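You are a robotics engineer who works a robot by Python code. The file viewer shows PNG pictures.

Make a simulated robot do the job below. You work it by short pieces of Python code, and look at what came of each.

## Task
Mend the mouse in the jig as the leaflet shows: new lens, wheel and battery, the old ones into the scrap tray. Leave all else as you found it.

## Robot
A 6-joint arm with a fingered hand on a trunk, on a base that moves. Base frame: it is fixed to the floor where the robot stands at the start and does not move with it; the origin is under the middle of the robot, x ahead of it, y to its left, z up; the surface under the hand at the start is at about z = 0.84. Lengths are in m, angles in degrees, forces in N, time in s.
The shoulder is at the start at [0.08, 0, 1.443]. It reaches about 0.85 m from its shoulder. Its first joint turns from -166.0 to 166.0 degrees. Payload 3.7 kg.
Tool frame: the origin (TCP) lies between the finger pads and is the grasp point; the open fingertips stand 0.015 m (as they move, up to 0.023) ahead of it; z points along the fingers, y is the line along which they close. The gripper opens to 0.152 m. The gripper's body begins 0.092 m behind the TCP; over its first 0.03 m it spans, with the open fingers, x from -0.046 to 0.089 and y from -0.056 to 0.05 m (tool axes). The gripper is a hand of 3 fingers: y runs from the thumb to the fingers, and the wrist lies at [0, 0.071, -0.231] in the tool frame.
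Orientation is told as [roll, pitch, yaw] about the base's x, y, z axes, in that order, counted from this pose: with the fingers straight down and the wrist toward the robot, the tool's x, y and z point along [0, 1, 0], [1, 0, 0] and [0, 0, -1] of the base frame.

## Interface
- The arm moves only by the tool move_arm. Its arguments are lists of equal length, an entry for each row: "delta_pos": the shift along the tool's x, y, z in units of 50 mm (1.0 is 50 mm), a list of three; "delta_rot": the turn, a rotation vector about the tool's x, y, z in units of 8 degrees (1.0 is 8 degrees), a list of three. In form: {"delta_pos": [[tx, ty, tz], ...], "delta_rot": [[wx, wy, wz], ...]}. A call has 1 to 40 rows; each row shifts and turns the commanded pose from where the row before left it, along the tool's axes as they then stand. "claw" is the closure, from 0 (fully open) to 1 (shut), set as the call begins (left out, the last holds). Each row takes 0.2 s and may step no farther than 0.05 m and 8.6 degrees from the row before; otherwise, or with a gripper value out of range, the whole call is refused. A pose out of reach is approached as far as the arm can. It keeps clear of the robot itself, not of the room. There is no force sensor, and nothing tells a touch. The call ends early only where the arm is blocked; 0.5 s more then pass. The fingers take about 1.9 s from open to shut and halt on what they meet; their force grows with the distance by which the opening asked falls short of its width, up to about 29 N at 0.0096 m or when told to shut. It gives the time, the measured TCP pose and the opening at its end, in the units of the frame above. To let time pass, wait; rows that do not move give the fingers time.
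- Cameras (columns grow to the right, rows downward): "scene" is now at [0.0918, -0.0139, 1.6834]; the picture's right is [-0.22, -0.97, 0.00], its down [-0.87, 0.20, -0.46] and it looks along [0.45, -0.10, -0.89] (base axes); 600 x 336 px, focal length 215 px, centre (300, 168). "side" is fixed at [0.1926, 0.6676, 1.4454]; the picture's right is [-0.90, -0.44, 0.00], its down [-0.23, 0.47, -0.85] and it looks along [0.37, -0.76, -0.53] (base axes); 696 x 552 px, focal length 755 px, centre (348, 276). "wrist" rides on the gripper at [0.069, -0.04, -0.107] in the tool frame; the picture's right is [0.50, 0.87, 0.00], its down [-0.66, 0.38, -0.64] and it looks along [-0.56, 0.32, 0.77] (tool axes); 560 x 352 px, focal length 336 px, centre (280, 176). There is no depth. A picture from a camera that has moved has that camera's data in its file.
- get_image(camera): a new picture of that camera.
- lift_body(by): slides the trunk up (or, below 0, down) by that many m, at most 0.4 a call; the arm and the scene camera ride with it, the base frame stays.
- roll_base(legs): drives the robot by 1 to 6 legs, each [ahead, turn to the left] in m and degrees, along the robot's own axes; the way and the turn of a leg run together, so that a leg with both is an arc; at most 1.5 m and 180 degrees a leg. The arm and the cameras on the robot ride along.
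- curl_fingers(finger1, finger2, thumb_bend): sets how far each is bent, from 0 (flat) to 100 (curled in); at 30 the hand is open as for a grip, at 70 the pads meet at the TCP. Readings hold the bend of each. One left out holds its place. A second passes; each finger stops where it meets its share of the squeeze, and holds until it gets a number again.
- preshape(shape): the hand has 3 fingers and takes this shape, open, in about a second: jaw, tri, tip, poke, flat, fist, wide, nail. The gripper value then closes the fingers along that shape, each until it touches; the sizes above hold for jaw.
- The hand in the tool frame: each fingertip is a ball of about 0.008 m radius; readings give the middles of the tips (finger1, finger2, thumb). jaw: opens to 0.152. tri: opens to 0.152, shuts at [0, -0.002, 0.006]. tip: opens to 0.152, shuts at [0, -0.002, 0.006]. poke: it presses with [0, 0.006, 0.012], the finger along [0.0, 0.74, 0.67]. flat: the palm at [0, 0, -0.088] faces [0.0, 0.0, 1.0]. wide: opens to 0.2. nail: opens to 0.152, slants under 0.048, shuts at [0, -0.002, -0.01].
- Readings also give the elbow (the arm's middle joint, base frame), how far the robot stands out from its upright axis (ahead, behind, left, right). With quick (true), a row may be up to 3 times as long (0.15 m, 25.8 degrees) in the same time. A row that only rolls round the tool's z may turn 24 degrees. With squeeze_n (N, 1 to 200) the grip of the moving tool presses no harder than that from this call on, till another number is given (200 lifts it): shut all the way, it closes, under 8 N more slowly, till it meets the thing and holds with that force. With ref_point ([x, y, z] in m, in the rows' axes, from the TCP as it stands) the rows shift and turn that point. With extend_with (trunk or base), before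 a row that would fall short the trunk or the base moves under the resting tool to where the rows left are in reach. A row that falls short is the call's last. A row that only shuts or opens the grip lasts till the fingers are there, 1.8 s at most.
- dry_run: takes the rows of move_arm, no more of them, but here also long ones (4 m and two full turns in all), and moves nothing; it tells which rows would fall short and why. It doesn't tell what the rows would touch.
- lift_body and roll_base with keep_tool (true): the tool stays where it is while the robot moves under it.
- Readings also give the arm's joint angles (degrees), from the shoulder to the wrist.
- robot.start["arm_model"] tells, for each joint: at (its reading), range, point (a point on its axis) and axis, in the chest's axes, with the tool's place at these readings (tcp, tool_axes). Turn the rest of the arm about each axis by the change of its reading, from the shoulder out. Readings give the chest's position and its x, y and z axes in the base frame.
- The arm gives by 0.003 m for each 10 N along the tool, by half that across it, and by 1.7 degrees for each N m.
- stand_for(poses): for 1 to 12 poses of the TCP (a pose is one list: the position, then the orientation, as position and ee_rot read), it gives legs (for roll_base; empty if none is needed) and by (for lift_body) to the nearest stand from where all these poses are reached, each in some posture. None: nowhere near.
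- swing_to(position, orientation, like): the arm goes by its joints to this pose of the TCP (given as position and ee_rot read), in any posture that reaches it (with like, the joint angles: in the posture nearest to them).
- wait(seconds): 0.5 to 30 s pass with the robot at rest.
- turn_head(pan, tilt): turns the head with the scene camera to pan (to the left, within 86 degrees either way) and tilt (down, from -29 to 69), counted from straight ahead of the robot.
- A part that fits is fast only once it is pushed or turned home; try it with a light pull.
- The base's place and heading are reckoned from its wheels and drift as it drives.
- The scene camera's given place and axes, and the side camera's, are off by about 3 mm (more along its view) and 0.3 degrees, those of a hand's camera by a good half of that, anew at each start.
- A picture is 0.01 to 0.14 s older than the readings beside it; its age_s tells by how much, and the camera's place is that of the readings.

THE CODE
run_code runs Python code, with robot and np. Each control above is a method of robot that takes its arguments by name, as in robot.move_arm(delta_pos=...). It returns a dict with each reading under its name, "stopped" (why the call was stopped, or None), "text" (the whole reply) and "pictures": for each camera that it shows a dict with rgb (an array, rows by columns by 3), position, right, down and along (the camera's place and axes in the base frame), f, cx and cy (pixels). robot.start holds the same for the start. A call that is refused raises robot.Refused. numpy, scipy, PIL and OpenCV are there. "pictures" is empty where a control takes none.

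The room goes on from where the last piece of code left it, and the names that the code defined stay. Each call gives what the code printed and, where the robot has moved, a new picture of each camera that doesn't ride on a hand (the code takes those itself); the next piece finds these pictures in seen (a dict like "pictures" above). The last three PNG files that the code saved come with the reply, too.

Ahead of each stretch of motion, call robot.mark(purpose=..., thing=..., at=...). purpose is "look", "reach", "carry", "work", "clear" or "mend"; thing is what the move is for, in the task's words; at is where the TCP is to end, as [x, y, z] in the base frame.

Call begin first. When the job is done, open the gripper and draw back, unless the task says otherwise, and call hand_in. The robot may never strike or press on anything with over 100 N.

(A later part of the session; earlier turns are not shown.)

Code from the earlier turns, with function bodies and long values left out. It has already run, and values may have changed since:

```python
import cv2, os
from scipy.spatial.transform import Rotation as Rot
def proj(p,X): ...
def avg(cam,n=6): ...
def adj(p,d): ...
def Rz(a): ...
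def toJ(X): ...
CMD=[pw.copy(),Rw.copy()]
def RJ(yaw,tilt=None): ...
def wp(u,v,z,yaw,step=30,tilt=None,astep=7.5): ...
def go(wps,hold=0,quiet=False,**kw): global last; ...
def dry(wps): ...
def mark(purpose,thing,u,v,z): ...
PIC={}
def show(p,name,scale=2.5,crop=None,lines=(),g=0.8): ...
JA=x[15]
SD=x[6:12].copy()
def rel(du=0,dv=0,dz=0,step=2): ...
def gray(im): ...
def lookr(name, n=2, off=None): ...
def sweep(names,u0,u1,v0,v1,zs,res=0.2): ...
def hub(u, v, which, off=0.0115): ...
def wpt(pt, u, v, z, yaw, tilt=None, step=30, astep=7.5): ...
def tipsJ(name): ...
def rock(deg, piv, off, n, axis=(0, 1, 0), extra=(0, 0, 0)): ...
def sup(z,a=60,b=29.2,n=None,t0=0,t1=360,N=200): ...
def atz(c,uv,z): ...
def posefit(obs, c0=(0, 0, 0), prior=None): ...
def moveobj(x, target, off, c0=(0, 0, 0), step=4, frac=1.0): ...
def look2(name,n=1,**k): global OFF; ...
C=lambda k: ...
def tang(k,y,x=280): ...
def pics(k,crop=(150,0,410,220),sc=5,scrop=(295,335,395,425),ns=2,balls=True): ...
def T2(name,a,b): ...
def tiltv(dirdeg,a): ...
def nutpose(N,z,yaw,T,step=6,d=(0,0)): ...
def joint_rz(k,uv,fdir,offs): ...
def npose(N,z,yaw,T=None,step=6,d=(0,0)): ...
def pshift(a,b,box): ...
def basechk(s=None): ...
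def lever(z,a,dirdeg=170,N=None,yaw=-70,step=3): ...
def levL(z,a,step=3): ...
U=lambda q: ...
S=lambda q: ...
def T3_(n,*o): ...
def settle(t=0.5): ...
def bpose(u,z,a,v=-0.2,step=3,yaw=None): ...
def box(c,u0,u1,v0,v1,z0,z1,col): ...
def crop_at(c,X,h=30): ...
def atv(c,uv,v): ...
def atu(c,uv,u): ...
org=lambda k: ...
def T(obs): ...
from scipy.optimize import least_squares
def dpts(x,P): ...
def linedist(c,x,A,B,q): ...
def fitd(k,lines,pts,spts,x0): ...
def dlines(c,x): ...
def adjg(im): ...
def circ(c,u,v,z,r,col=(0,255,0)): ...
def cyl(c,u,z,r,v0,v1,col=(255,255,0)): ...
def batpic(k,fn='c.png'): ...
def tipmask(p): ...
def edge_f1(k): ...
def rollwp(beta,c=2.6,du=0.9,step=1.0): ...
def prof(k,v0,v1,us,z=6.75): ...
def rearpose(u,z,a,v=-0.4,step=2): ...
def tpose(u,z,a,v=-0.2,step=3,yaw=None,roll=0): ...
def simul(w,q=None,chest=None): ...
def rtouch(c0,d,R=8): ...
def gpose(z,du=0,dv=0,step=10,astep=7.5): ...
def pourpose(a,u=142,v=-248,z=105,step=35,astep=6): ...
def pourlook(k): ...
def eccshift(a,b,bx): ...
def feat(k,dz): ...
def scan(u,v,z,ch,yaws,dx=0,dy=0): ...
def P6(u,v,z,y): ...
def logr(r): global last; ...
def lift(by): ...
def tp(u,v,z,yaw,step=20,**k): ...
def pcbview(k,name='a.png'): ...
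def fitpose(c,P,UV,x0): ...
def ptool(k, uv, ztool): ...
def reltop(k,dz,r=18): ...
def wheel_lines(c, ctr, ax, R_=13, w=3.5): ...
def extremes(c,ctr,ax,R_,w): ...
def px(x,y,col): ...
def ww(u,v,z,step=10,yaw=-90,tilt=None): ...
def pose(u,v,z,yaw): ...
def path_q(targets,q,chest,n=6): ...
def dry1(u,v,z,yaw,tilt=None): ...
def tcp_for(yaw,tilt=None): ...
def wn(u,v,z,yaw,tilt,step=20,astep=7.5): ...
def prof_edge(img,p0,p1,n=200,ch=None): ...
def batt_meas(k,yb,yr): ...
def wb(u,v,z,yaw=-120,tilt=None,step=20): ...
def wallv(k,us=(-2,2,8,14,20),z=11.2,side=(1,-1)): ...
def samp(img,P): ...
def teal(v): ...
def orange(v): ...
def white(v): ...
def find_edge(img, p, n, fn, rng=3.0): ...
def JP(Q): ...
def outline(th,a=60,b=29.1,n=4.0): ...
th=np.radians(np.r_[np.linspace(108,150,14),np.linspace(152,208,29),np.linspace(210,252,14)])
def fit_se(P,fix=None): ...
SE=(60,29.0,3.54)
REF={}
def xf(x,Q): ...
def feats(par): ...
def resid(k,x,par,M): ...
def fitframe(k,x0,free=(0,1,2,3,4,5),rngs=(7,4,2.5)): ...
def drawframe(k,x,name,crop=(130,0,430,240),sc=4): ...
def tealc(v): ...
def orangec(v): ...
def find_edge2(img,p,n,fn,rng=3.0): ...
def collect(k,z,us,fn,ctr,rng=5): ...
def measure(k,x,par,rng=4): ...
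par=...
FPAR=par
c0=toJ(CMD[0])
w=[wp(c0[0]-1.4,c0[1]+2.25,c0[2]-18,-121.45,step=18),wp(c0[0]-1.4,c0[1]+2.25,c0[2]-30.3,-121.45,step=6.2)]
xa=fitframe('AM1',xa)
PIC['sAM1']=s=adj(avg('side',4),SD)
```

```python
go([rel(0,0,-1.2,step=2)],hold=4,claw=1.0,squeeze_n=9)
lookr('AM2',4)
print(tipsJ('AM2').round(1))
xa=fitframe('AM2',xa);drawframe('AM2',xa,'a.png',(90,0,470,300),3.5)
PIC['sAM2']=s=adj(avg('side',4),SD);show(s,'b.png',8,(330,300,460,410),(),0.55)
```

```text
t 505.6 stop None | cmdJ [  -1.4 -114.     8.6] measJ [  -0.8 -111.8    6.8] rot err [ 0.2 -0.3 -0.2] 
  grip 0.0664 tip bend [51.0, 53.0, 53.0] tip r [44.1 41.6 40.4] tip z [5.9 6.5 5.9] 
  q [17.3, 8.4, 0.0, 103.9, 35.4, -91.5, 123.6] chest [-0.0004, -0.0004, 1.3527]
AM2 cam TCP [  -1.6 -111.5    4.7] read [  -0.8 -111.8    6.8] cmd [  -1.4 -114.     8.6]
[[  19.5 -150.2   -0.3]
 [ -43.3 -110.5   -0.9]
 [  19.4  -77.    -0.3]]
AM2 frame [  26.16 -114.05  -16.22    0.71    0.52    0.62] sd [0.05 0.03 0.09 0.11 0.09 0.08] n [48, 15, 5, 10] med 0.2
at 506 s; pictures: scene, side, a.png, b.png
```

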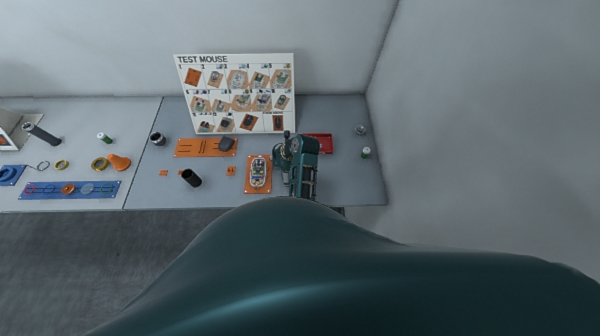

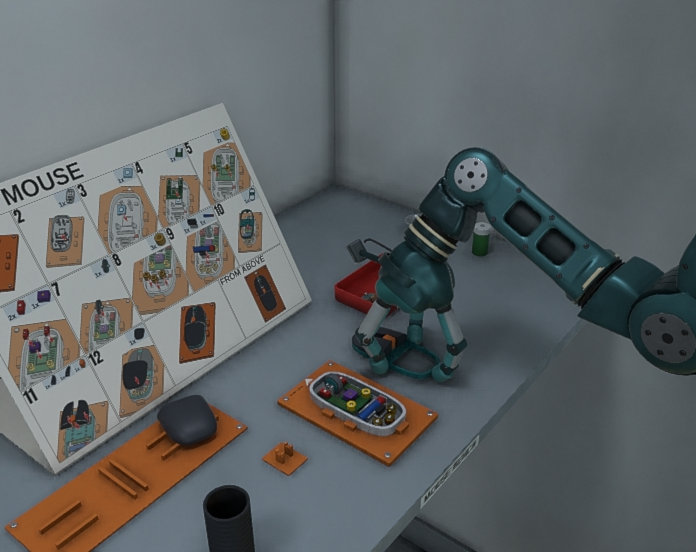

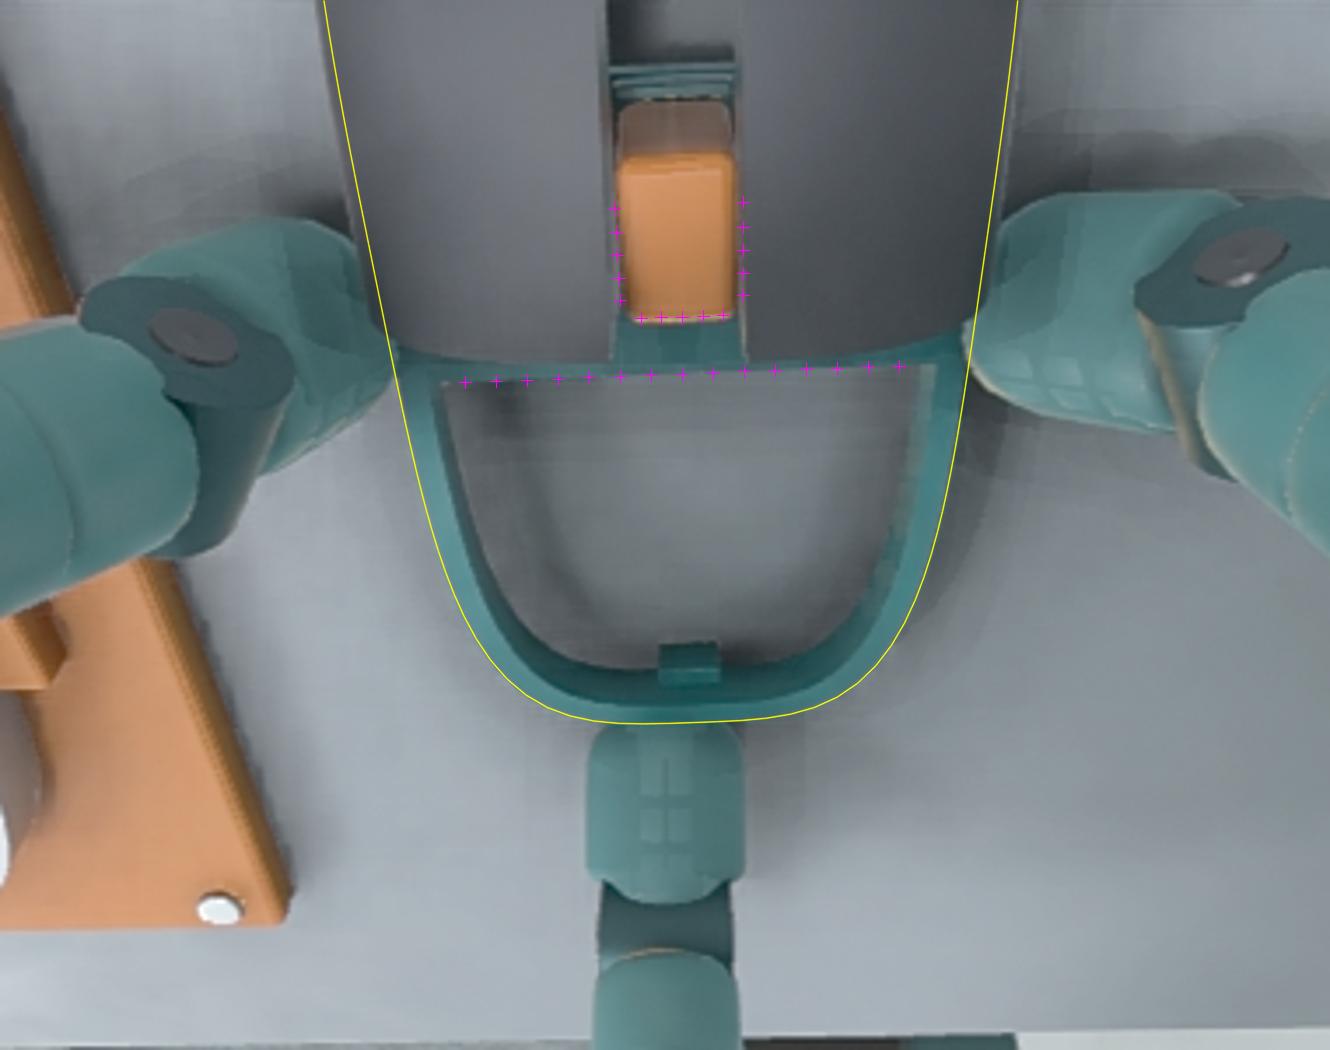

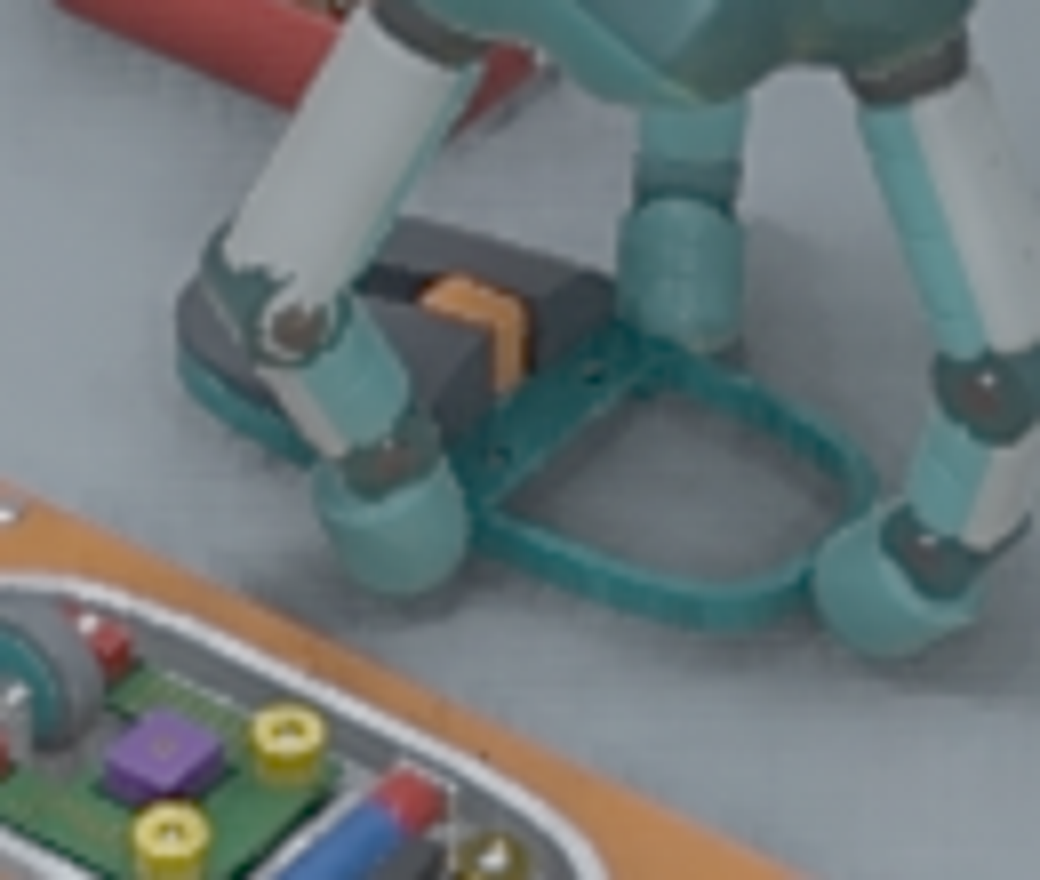

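```python
mark('carry','frame',-27,2,23)
go([rel(0,0,4,step=2),rel(0,0,16,step=6)],hold=1)
lookr('AM3',4)
print(tipsJ('AM3').round(1))
xa=fitframe('AM3',xa+[0,0,14,0,0,0]);drawframe('AM3',xa,'a.png',(90,0,470,300),3.5)
PIC['sAM3']=s=adj(avg('side',4),SD);show(s,'b.png',8,(330,290,460,400),(),0.55)
def inhand(k,x):
    t,R=PIC[k]['tool'];o=JP(xf(x,[0,0,17.7]));Rf=Rz(JA)@Rot.from_euler('xyz',x[3:],degrees=True).as_matrix()
    return R.T@(o-t)*1e3,R.T@Rf
for k,x in [('AM3',xa)]:
    o,Rf=inhand(k,x);print(o.round(2),Rot.from_matrix(Rz(JA).T@RJ(-120)@Rf).as_euler('xyz',degrees=True).round(2))
```

```text
t 506.9 stop None | cmdJ [  -1.4 -114.    24.6] measJ [  -1.  -111.4   20.8] rot err [ 0.1 -0.3 -0.1] 
  grip 0.0629 tip bend [53.0, 55.0, 54.0] tip r [41.8 37.9 38.3] tip z [6.4 6.1 6. ] 
  q [17.4, 9.0, 0.0, 106.4, 35.6, -94.1, 125.3] chest [0.0001, -0.0005, 1.3527]
AM3 cam TCP [  -2.3 -111.8   19.6] read [  -1.  -111.4   20.8] cmd [  -1.4 -114.    24.6]
[[  16.8 -148.6   13.7]
 [ -40.  -111.2   14. ]
 [  17.9  -78.7   14.1]]
AM3 frame [  27.33 -113.55   -1.82   -0.12    1.1     0.57] sd [0.06 0.06 0.11 0.18 0.1  0.11] n [42, 15, 5, 10] med 0.21
[ 26.27 -13.51   4.17] [-0.12  1.1   2.02]
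at 507 s; pictures: scene, side, a.png, b.png
```

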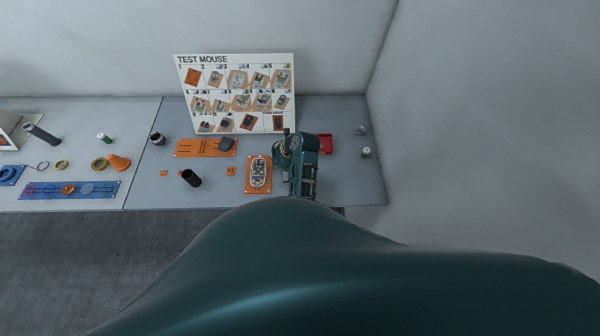

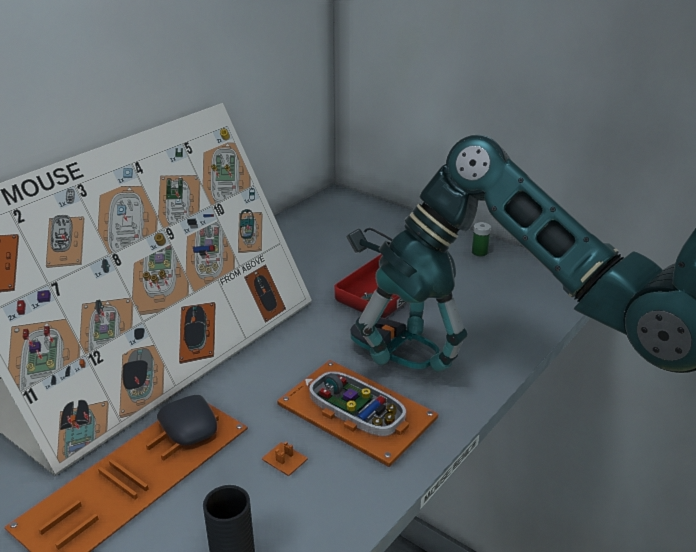

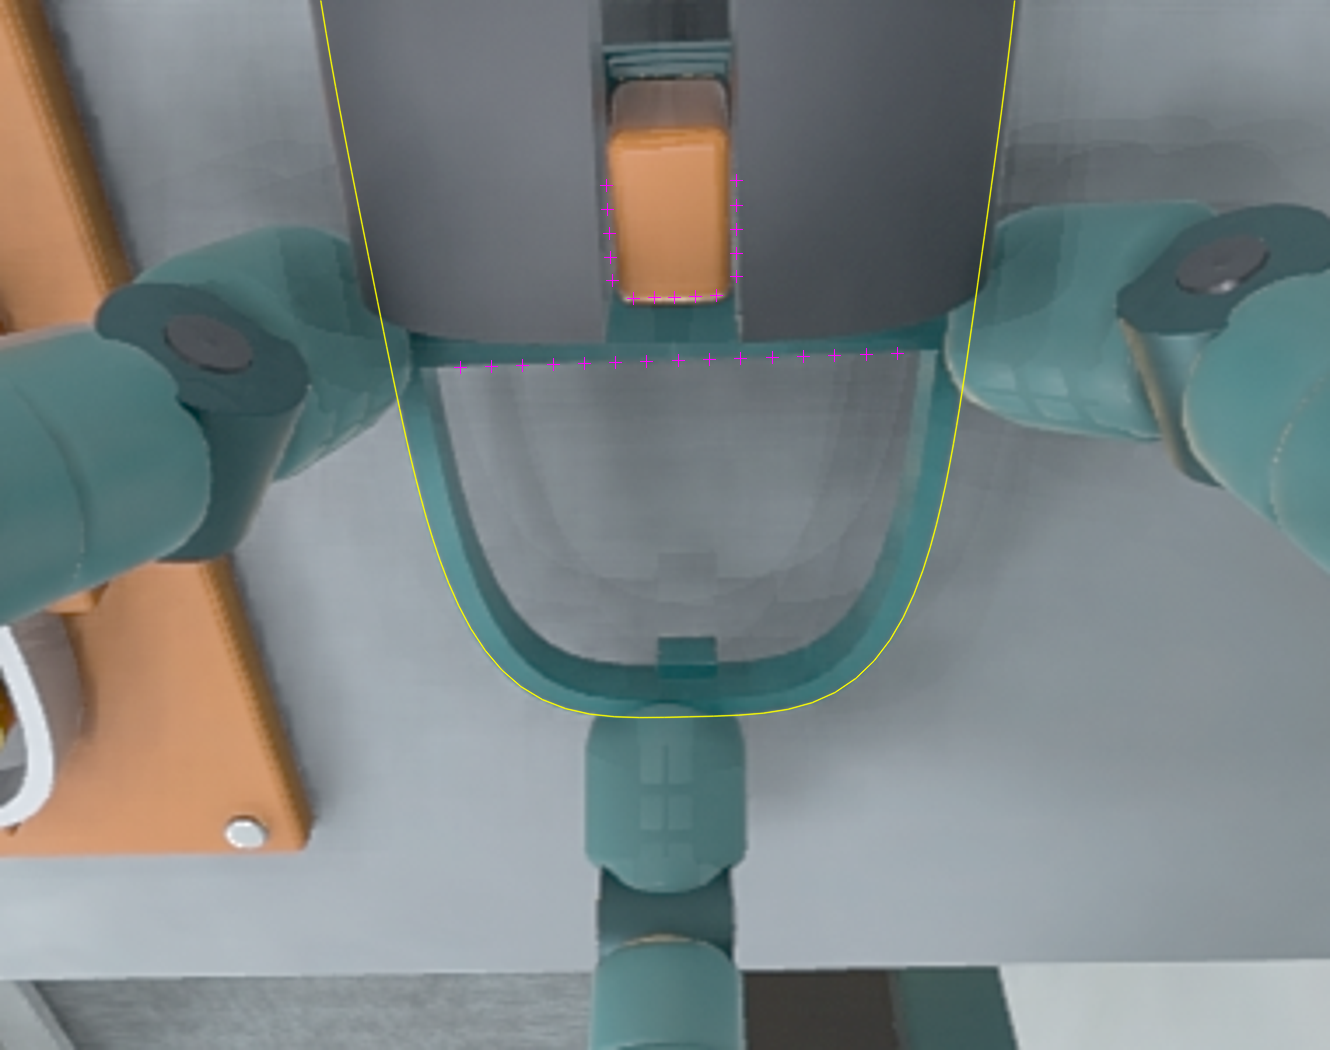

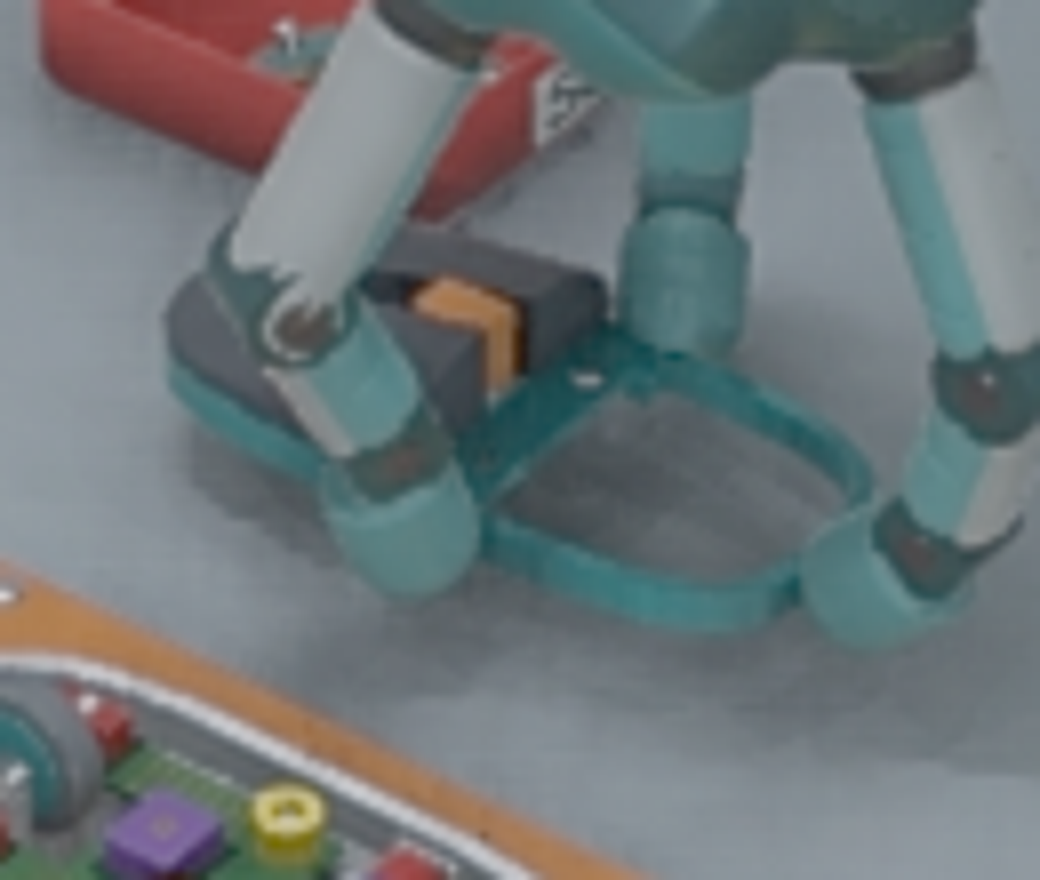

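```python
FH=inhand('AM3',xa)
OF=np.array([-0.2,2.9,-4.1])
def wf(x,step=20,astep=7.5):
    x=np.array(x,float);Rf=Rz(JA)@Rot.from_euler('xyz',x[3:],degrees=True).as_matrix();R=Rf@FH[1].T
    return (JP(xf(x,[0,0,17.7])-OF)-R@FH[0]*1e-3,R,step,astep)
BASEP=np.array([0.55,0.65,0,0,0.2,0.3])
w=[wf([25,-104,16,0,0.8,0.5],step=20),wf([19,-80,27,0,0.6,0.4],step=27),wf(BASEP+[3,-14,27,0,0,0],step=24),wf(BASEP+[0,0,23,0,0,0],step=8)]
dry(w);go(w,hold=1)
look2('AM4',4)
xa=fitframe('AM4',BASEP+[0,0,23,0,0,0]);drawframe('AM4',xa,'a.png',(90,0,470,300),3.5)
PIC['sAM4']=s=adj(avg('side',4),SD);show(s,'b.png',8,(290,330,430,450),(),0.55)
o,Rf=inhand('AM4',xa);print(o.round(2),Rot.from_matrix(Rz(JA).T@RJ(-120)@Rf).as_euler('xyz',degrees=True).round(2))
```

```text
8 rows: every row is in reach
fingertips at the last pose, as now bent (base frame): [[0.462, 0.028, 0.889], [0.414, 0.076, 0.888], [0.477, 0.096, 0.889]]
t 509.2 stop None | cmdJ [-28.8   0.1  48.5] measJ [-28.2   1.6  44.2] rot err [ 0.5 -0.2  0.1] 
  grip 0.0624 tip bend [52.0, 55.0, 54.0] tip r [41.8 37.9 38.3] tip z [6.4 6.1 6. ] 
  q [-2.7, 6.8, 0.0, 114.6, 26.7, -89.1, 143.2] chest [0.0001, -0.0005, 1.3527]
Traceback (most recent call last):
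  File "code24", line 8, in locate
    x=np.r_[OFF+d,0,0,0];sc,ed=jig_obs(p,cam_of_tool(*pose(x),p));k=len(ed)+20*len(sc)
                               ~~~~~~~^^^^^^^^^^^^^^^^^^^^^^^^^^^
  File "code22", line 45, in jig_obs
    X=frJ([a*JG['su'],b*JG['sv'],0]);uv=screw_uv(p,c,X)
                                        ~~~~~~~~^^^^^^^
  File "code23", line 3, in screw_uv
    o=orange(p);h,w=o.shape;tm=masks(p).astype(float)
  File "code350", line 7, in orange
    def orange(v): return (v[...,0]-v[...,2])/(v[...,2]+v[...,0]+10)
                           ~^^^^^^^
KeyError: (Ellipsis, 0)
at 509 s; pictures: scene, side
```

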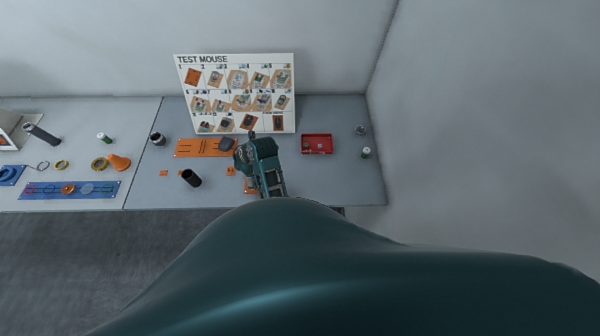

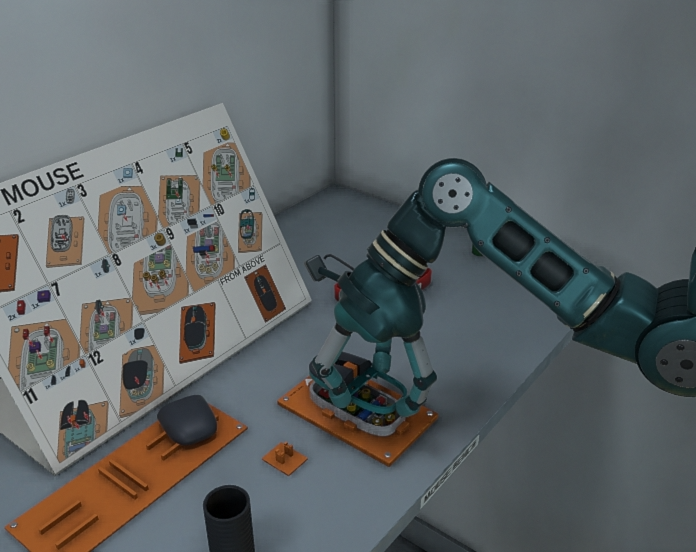

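```python
import linecache, ast
srcs={k:''.join(v[2]) for k,v in linecache.cache.items() if k.startswith('code') and len(v)>2}
print(len(srcs))
defs={}
for k in sorted(srcs,key=lambda s:int(s[4:])):
    try: tr=ast.parse(srcs[k])
    except Exception: continue
    for n in tr.body:
        if isinstance(n,ast.FunctionDef): defs.setdefault(n.name,[]).append((int(k[4:]),ast.get_source_segment(srcs[k],n)))
recent=[n for n,v in defs.items() if v[-1][0]>=315 and any(a<315 for a,_ in v)]
print(recent)
for n in recent: print(n,[a for a,_ in defs[n]])
print([s for a,s in defs['orange'] if a<315][-1])
```

```text
358
['samp', 'orange', 'xf']
samp [22, 350]
orange [22, 350]
xf [74, 351]
at 509 s; pictures: none, as the robot has not moved
```

```python
exec([s for a,s in defs['orange'] if a<315][-1]);exec([s for a,s in defs['samp'] if a<315][-1])
def samp3(img,P):
    g=img.astype(np.float32);P=np.asarray(P,np.float32)-0.5
    return cv2.remap(g,P[...,0].reshape(1,-1),P[...,1].reshape(1,-1),cv2.INTER_CUBIC).reshape(P.shape[:-1]+(3,))
def orangec(v): return np.clip((v[...,0]-v[...,2])/(v[...,2]+v[...,0]+10),0.05,0.2)
for n in ['find_edge','find_edge2']: exec(defs[n][-1][1].replace('samp(','samp3('))
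look2('AM4',4)
xa=fitframe('AM4',BASEP+[0,0,23,0,0,0]);drawframe('AM4',xa,'a.png',(90,0,470,300),3.5)
PIC['sAM4']=s=adj(avg('side',4),SD);show(s,'b.png',8,(290,330,430,450),(),0.55)
def pin(k,x):
    o,Rf=inhand(k,x);print('in hand',o.round(2),Rot.from_matrix(Rz(JA).T@RJ(-120)@Rf).as_euler('xyz',degrees=True).round(2))
pin('AM4',xa)
```

```text
AM4 cmd [-28.8   0.1  48.5] true [-28.92   3.11  43.89] true-cmd [-0.16  3.05 -4.63] rot [ 0.13 -0.01  0.1 ] n 2 59 rms 0.58
[[-10.0, -34.2, 37.6], [-66.7, 3.4, 37.2], [-8.7, 35.8, 38.4]]
[[-10.0, -34.2, 37.6], [-66.7, 3.4, 37.2], [-8.7, 35.8, 38.4]]
AM4 frame [ 0.25  0.7  21.8   0.73  0.27  0.47] sd [0.06 0.03 0.11 0.15 0.1  0.1 ] n [43, 15, 5, 8] med 0.22
in hand [ 26.05 -13.18   4.83] [0.48 1.18 2.09]
at 509 s; pictures: a.png, b.png
```

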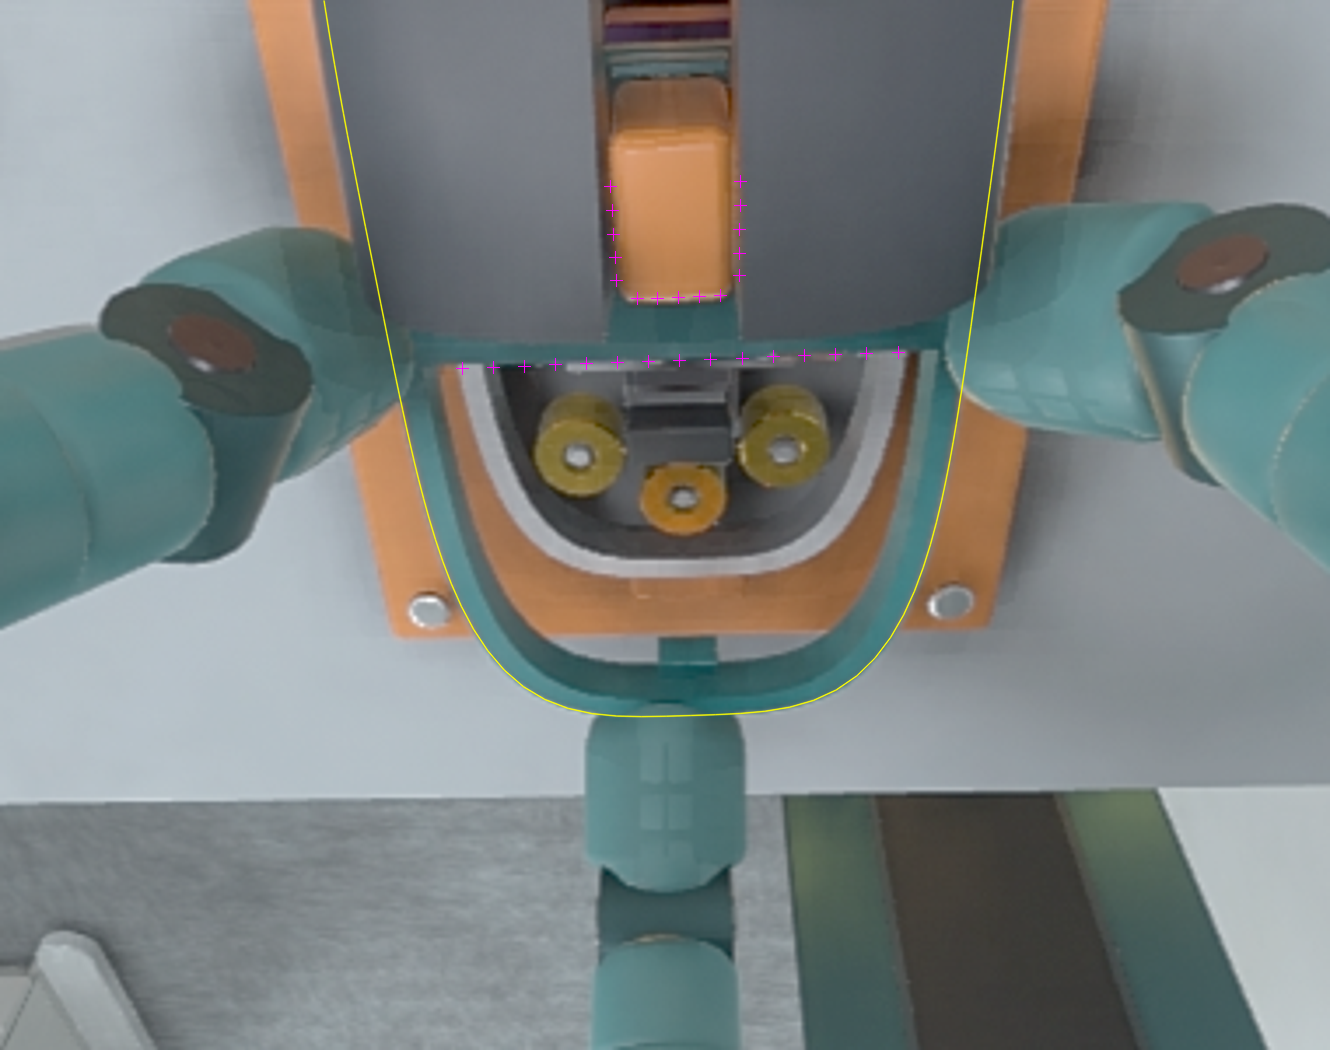

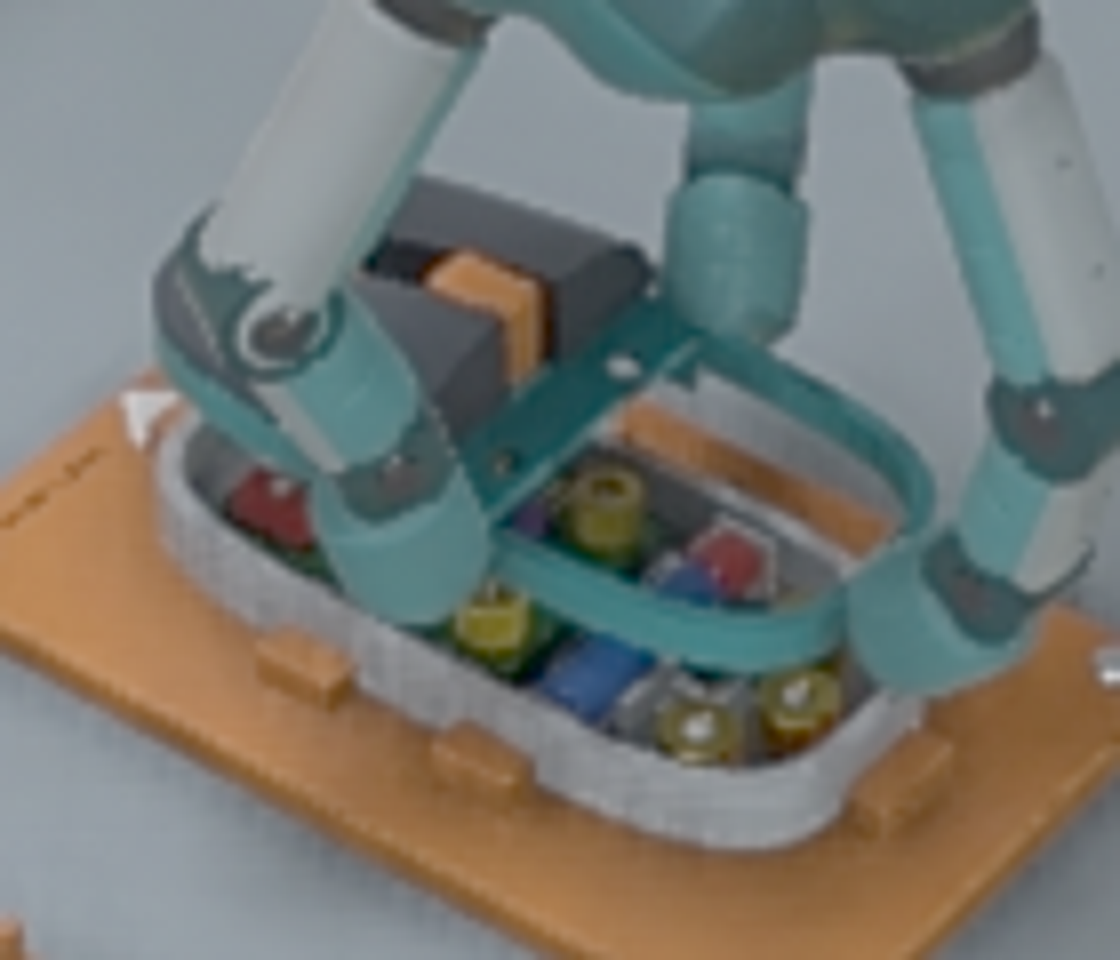

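```python
def fitbase(k,x0=(0.55,0.65)):
    P=collect(k,11.2,np.radians(np.linspace(140,220,41)),white,np.array(x0),3);P=P[P[:,2]>0.05]
    def f(y):
        q=P[:,:2]-y;a,b,n=SE;o=outline(np.arctan2(q[:,1],q[:,0]),a,b,n)
        g=np.stack([np.abs(o[:,0]/a)**(n-1)/a*np.sign(o[:,0]),np.abs(o[:,1]/b)**(n-1)/b*np.sign(o[:,1])],-1);g/=np.linalg.norm(g,axis=1)[:,None];return ((q-o)*g).sum(1)
    s=least_squares(f,x0,loss='soft_l1',f_scale=0.1);print(k,'base (rear part)',s.x.round(2),len(P),np.median(np.abs(s.fun)).round(2));return s.x
fitbase('AM4');fitbase('AL9');fitbase('AL5')
def wfr(x_now,x_to,step=5):
    # move the commanded pose by the motion that takes the frame from x_now to x_to
    def T_(x): return JP(xf(np.array(x,float),[0,0,17.7])),Rz(JA)@Rot.from_euler('xyz',np.array(x,float)[3:],degrees=True).as_matrix()
    (o0,R0_),(o1,R1_)=T_(x_now),T_(x_to);dR=R1_@R0_.T
    return (o1+dR@(CMD[0]-o0),dR@CMD[1],step,7.5)
tg=np.array([0.55,0.65,0,0.2,0.1,0.3])
go([wfr(xa,tg+[0,0,13,0,0,0],9),wfr(xa,tg+[0,0,6.2,0,0,0],3.5)],hold=1)
look2('AM5',4)
xa=fitframe('AM5',tg+[0,0,6.2,0,0,0]);drawframe('AM5',xa,'a.png',(90,0,470,300),3.5);pin('AM5',xa);fitbase('AM5')
PIC['sAM5']=s=adj(avg('side',4),SD);show(s,'b.png',8,(290,330,430,450),(),0.55)
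```

```text
AM4 base (rear part) [0.5  0.58] 41 0.08
AL9 base (rear part) [0.47 0.89] 25 0.16
AL5 base (rear part) [0.54 0.49] 23 0.09
t 510.5 stop None | cmdJ [-28.5   0.2  32.8] measJ [-27.5   1.7  28.2] rot err [ 0.2 -0.1  0.1] 
  grip 0.0628 tip bend [52.0, 55.0, 54.0] tip r [41.8 38.3 38.1] tip z [6.4 6.4 6.4] 
  q [-3.3, 6.1, 0.0, 112.0, 25.7, -86.2, 142.2] chest [0.0001, -0.0005, 1.3527]
AM5 cmd [-28.5   0.2  32.8] true [-28.62   3.19  28.15] true-cmd [-0.13  3.01 -4.67] rot [ 0.04  0.   -0.02] n 2 60 rms 0.59
[[-9.9, -34.3, 22.3], [-66.7, 4.3, 21.0], [-8.7, 35.7, 21.9]]
[[-9.9, -34.3, 22.3], [-66.7, 4.3, 21.0], [-8.7, 35.7, 21.9]]
AM5 frame [ 0.54  0.47  6.74  0.14 -0.68  0.05] sd [0.06 0.03 0.1  0.14 0.07 0.09] n [43, 6, 5, 6] med 0.12
in hand [ 26.11 -13.08   4.27] [0.5  0.38 1.95]
AM5 base (rear part) [0.46 0.42] 27 0.61
at 510 s; pictures: scene, side, a.png, b.png
```

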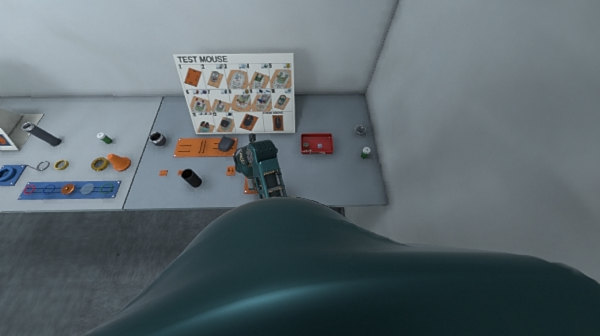

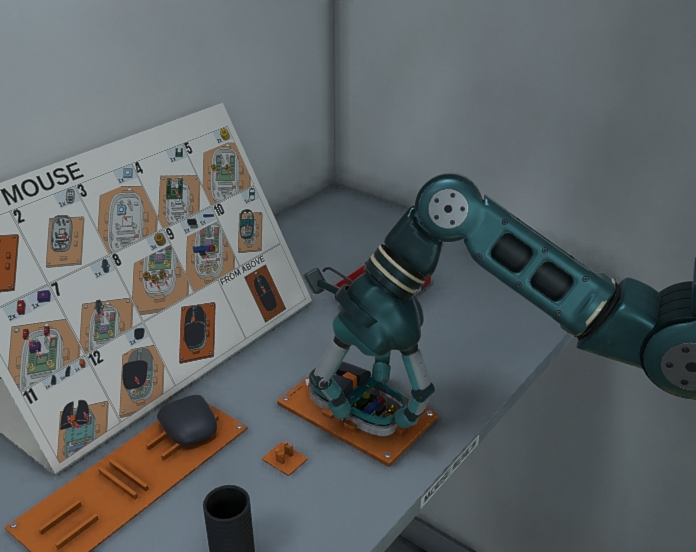

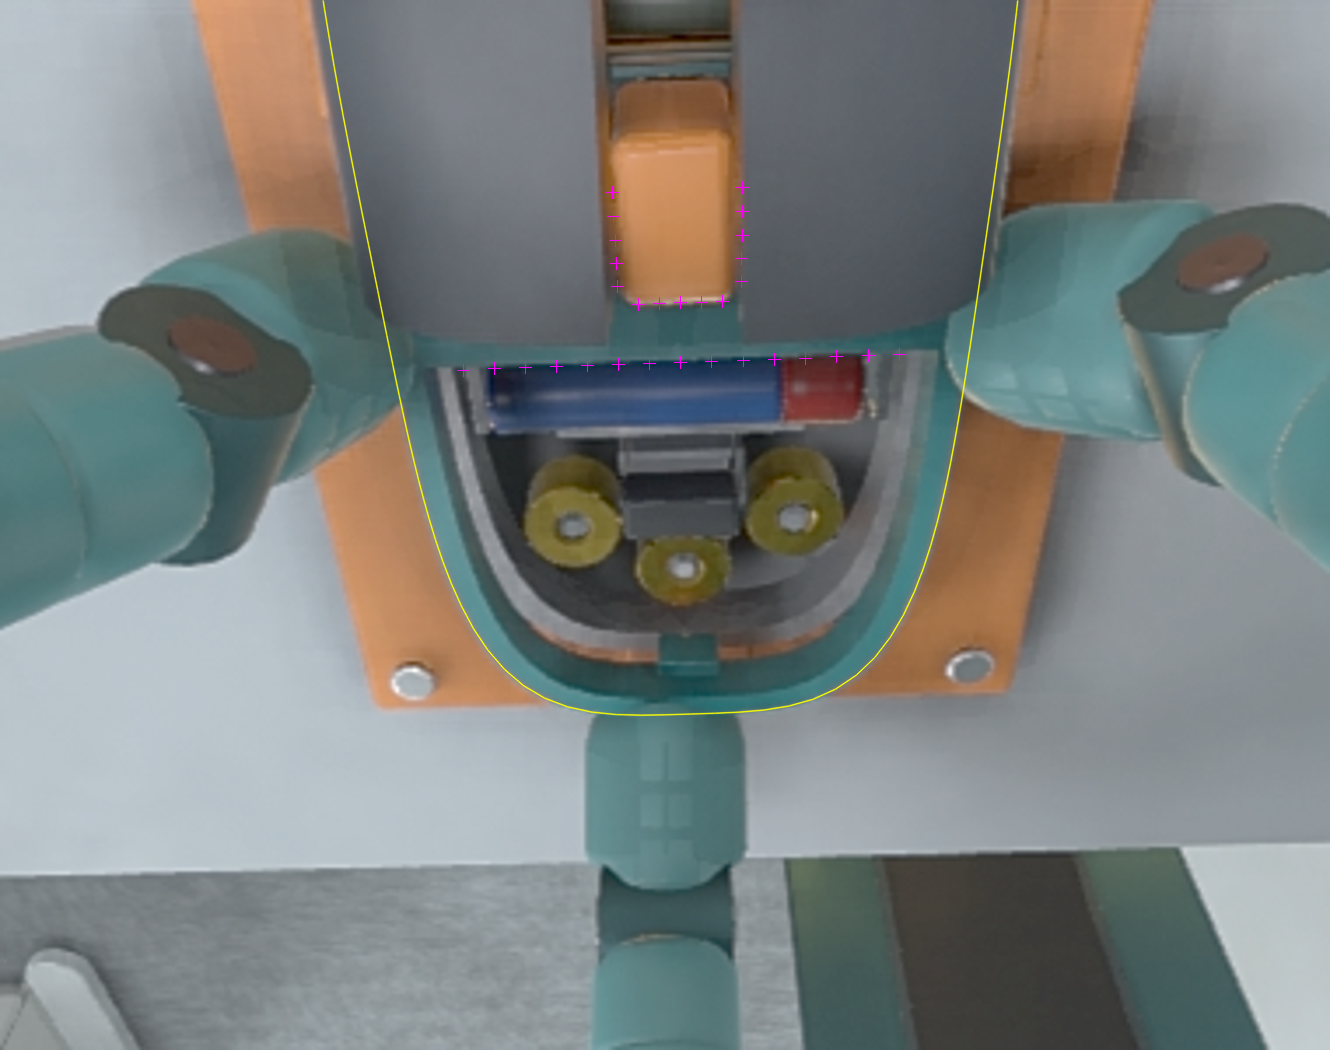

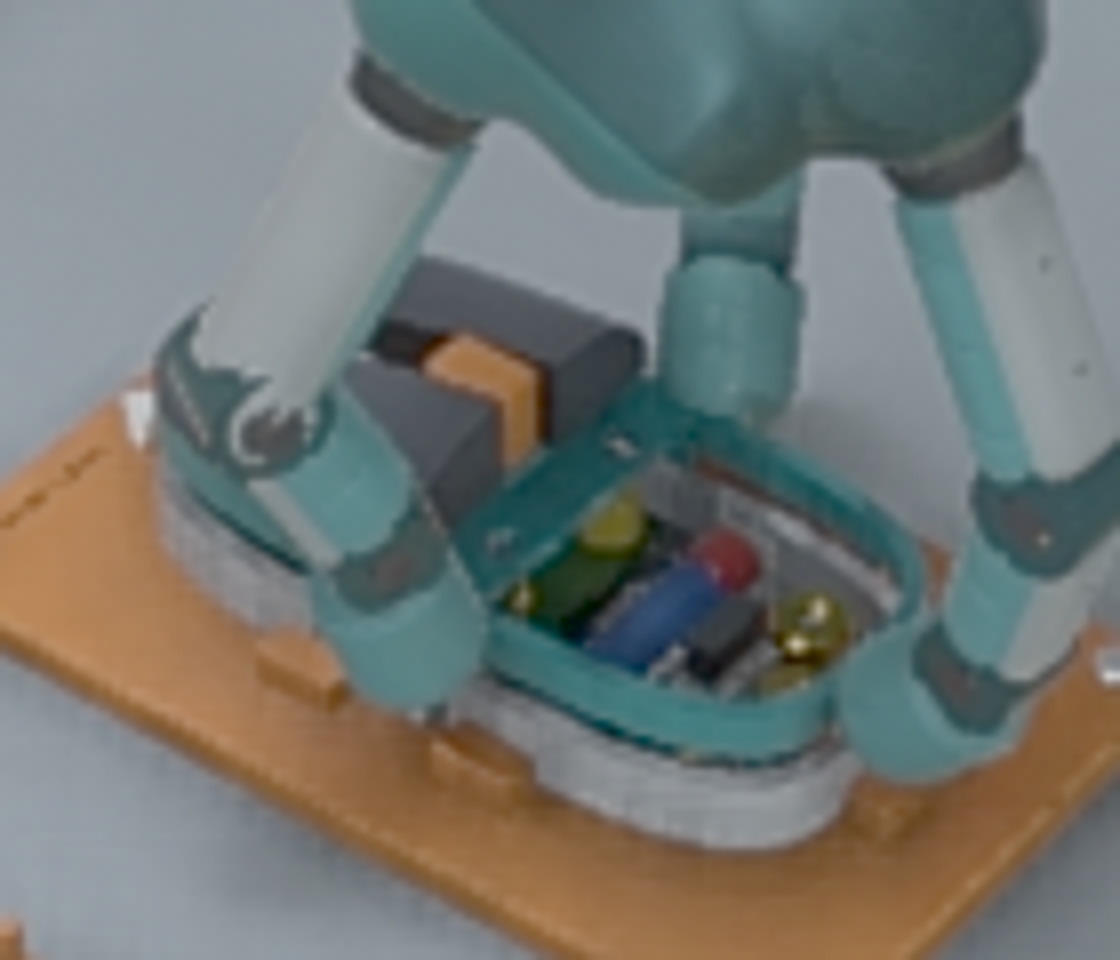

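```python
s0=avg('side',3)
go([rel(0,0.1,-7.2,step=1.8)],hold=1)
look2('AM6',4)
xa=fitframe('AM6',tg+[0,0,0,0,0,0]);drawframe('AM6',xa,'a.png',(90,0,470,300),3.5);pin('AM6',xa)
PIC['sAM6']=s=adj(avg('side',4),SD);show(s,'b.png',8,(290,330,430,450),(),0.55)
```

```text
t 512.2 stop None | cmdJ [-28.5   0.3  25.6] measJ [-26.    2.4  22.2] rot err [ 0.2 -0.1  0.1] 
  grip 0.0631 tip bend [53.0, 55.0, 54.0] tip r [41.8 38.3 38.1] tip z [6.4 6.4 6.4] 
  q [-3.3, 5.7, 0.0, 111.0, 25.7, -84.9, 141.5] chest [-0.0002, -0.0005, 1.3527]
AM6 cmd [-28.5   0.3  25.6] true [-28.31   3.2   21.82] true-cmd [ 0.18  2.92 -3.8 ] rot [ 0.05  0.   -0.01] n 2 71 rms 0.55
[[-9.5, -34.2, 16.0], [-66.4, 4.3, 14.7], [-8.4, 35.7, 15.6]]
[[-9.5, -34.2, 16.0], [-66.4, 4.3, 14.7], [-8.4, 35.7, 15.6]]
AM6 frame [ 0.84  0.45  1.18 -0.39 -1.02 -0.17] sd [0.06 0.03 0.09 0.14 0.07 0.09] n [43, 8, 5, 7] med 0.1
in hand [ 26.14 -13.06   3.49] [-0.04  0.05  1.72]
at 512 s; pictures: scene, side, a.png, b.png
```

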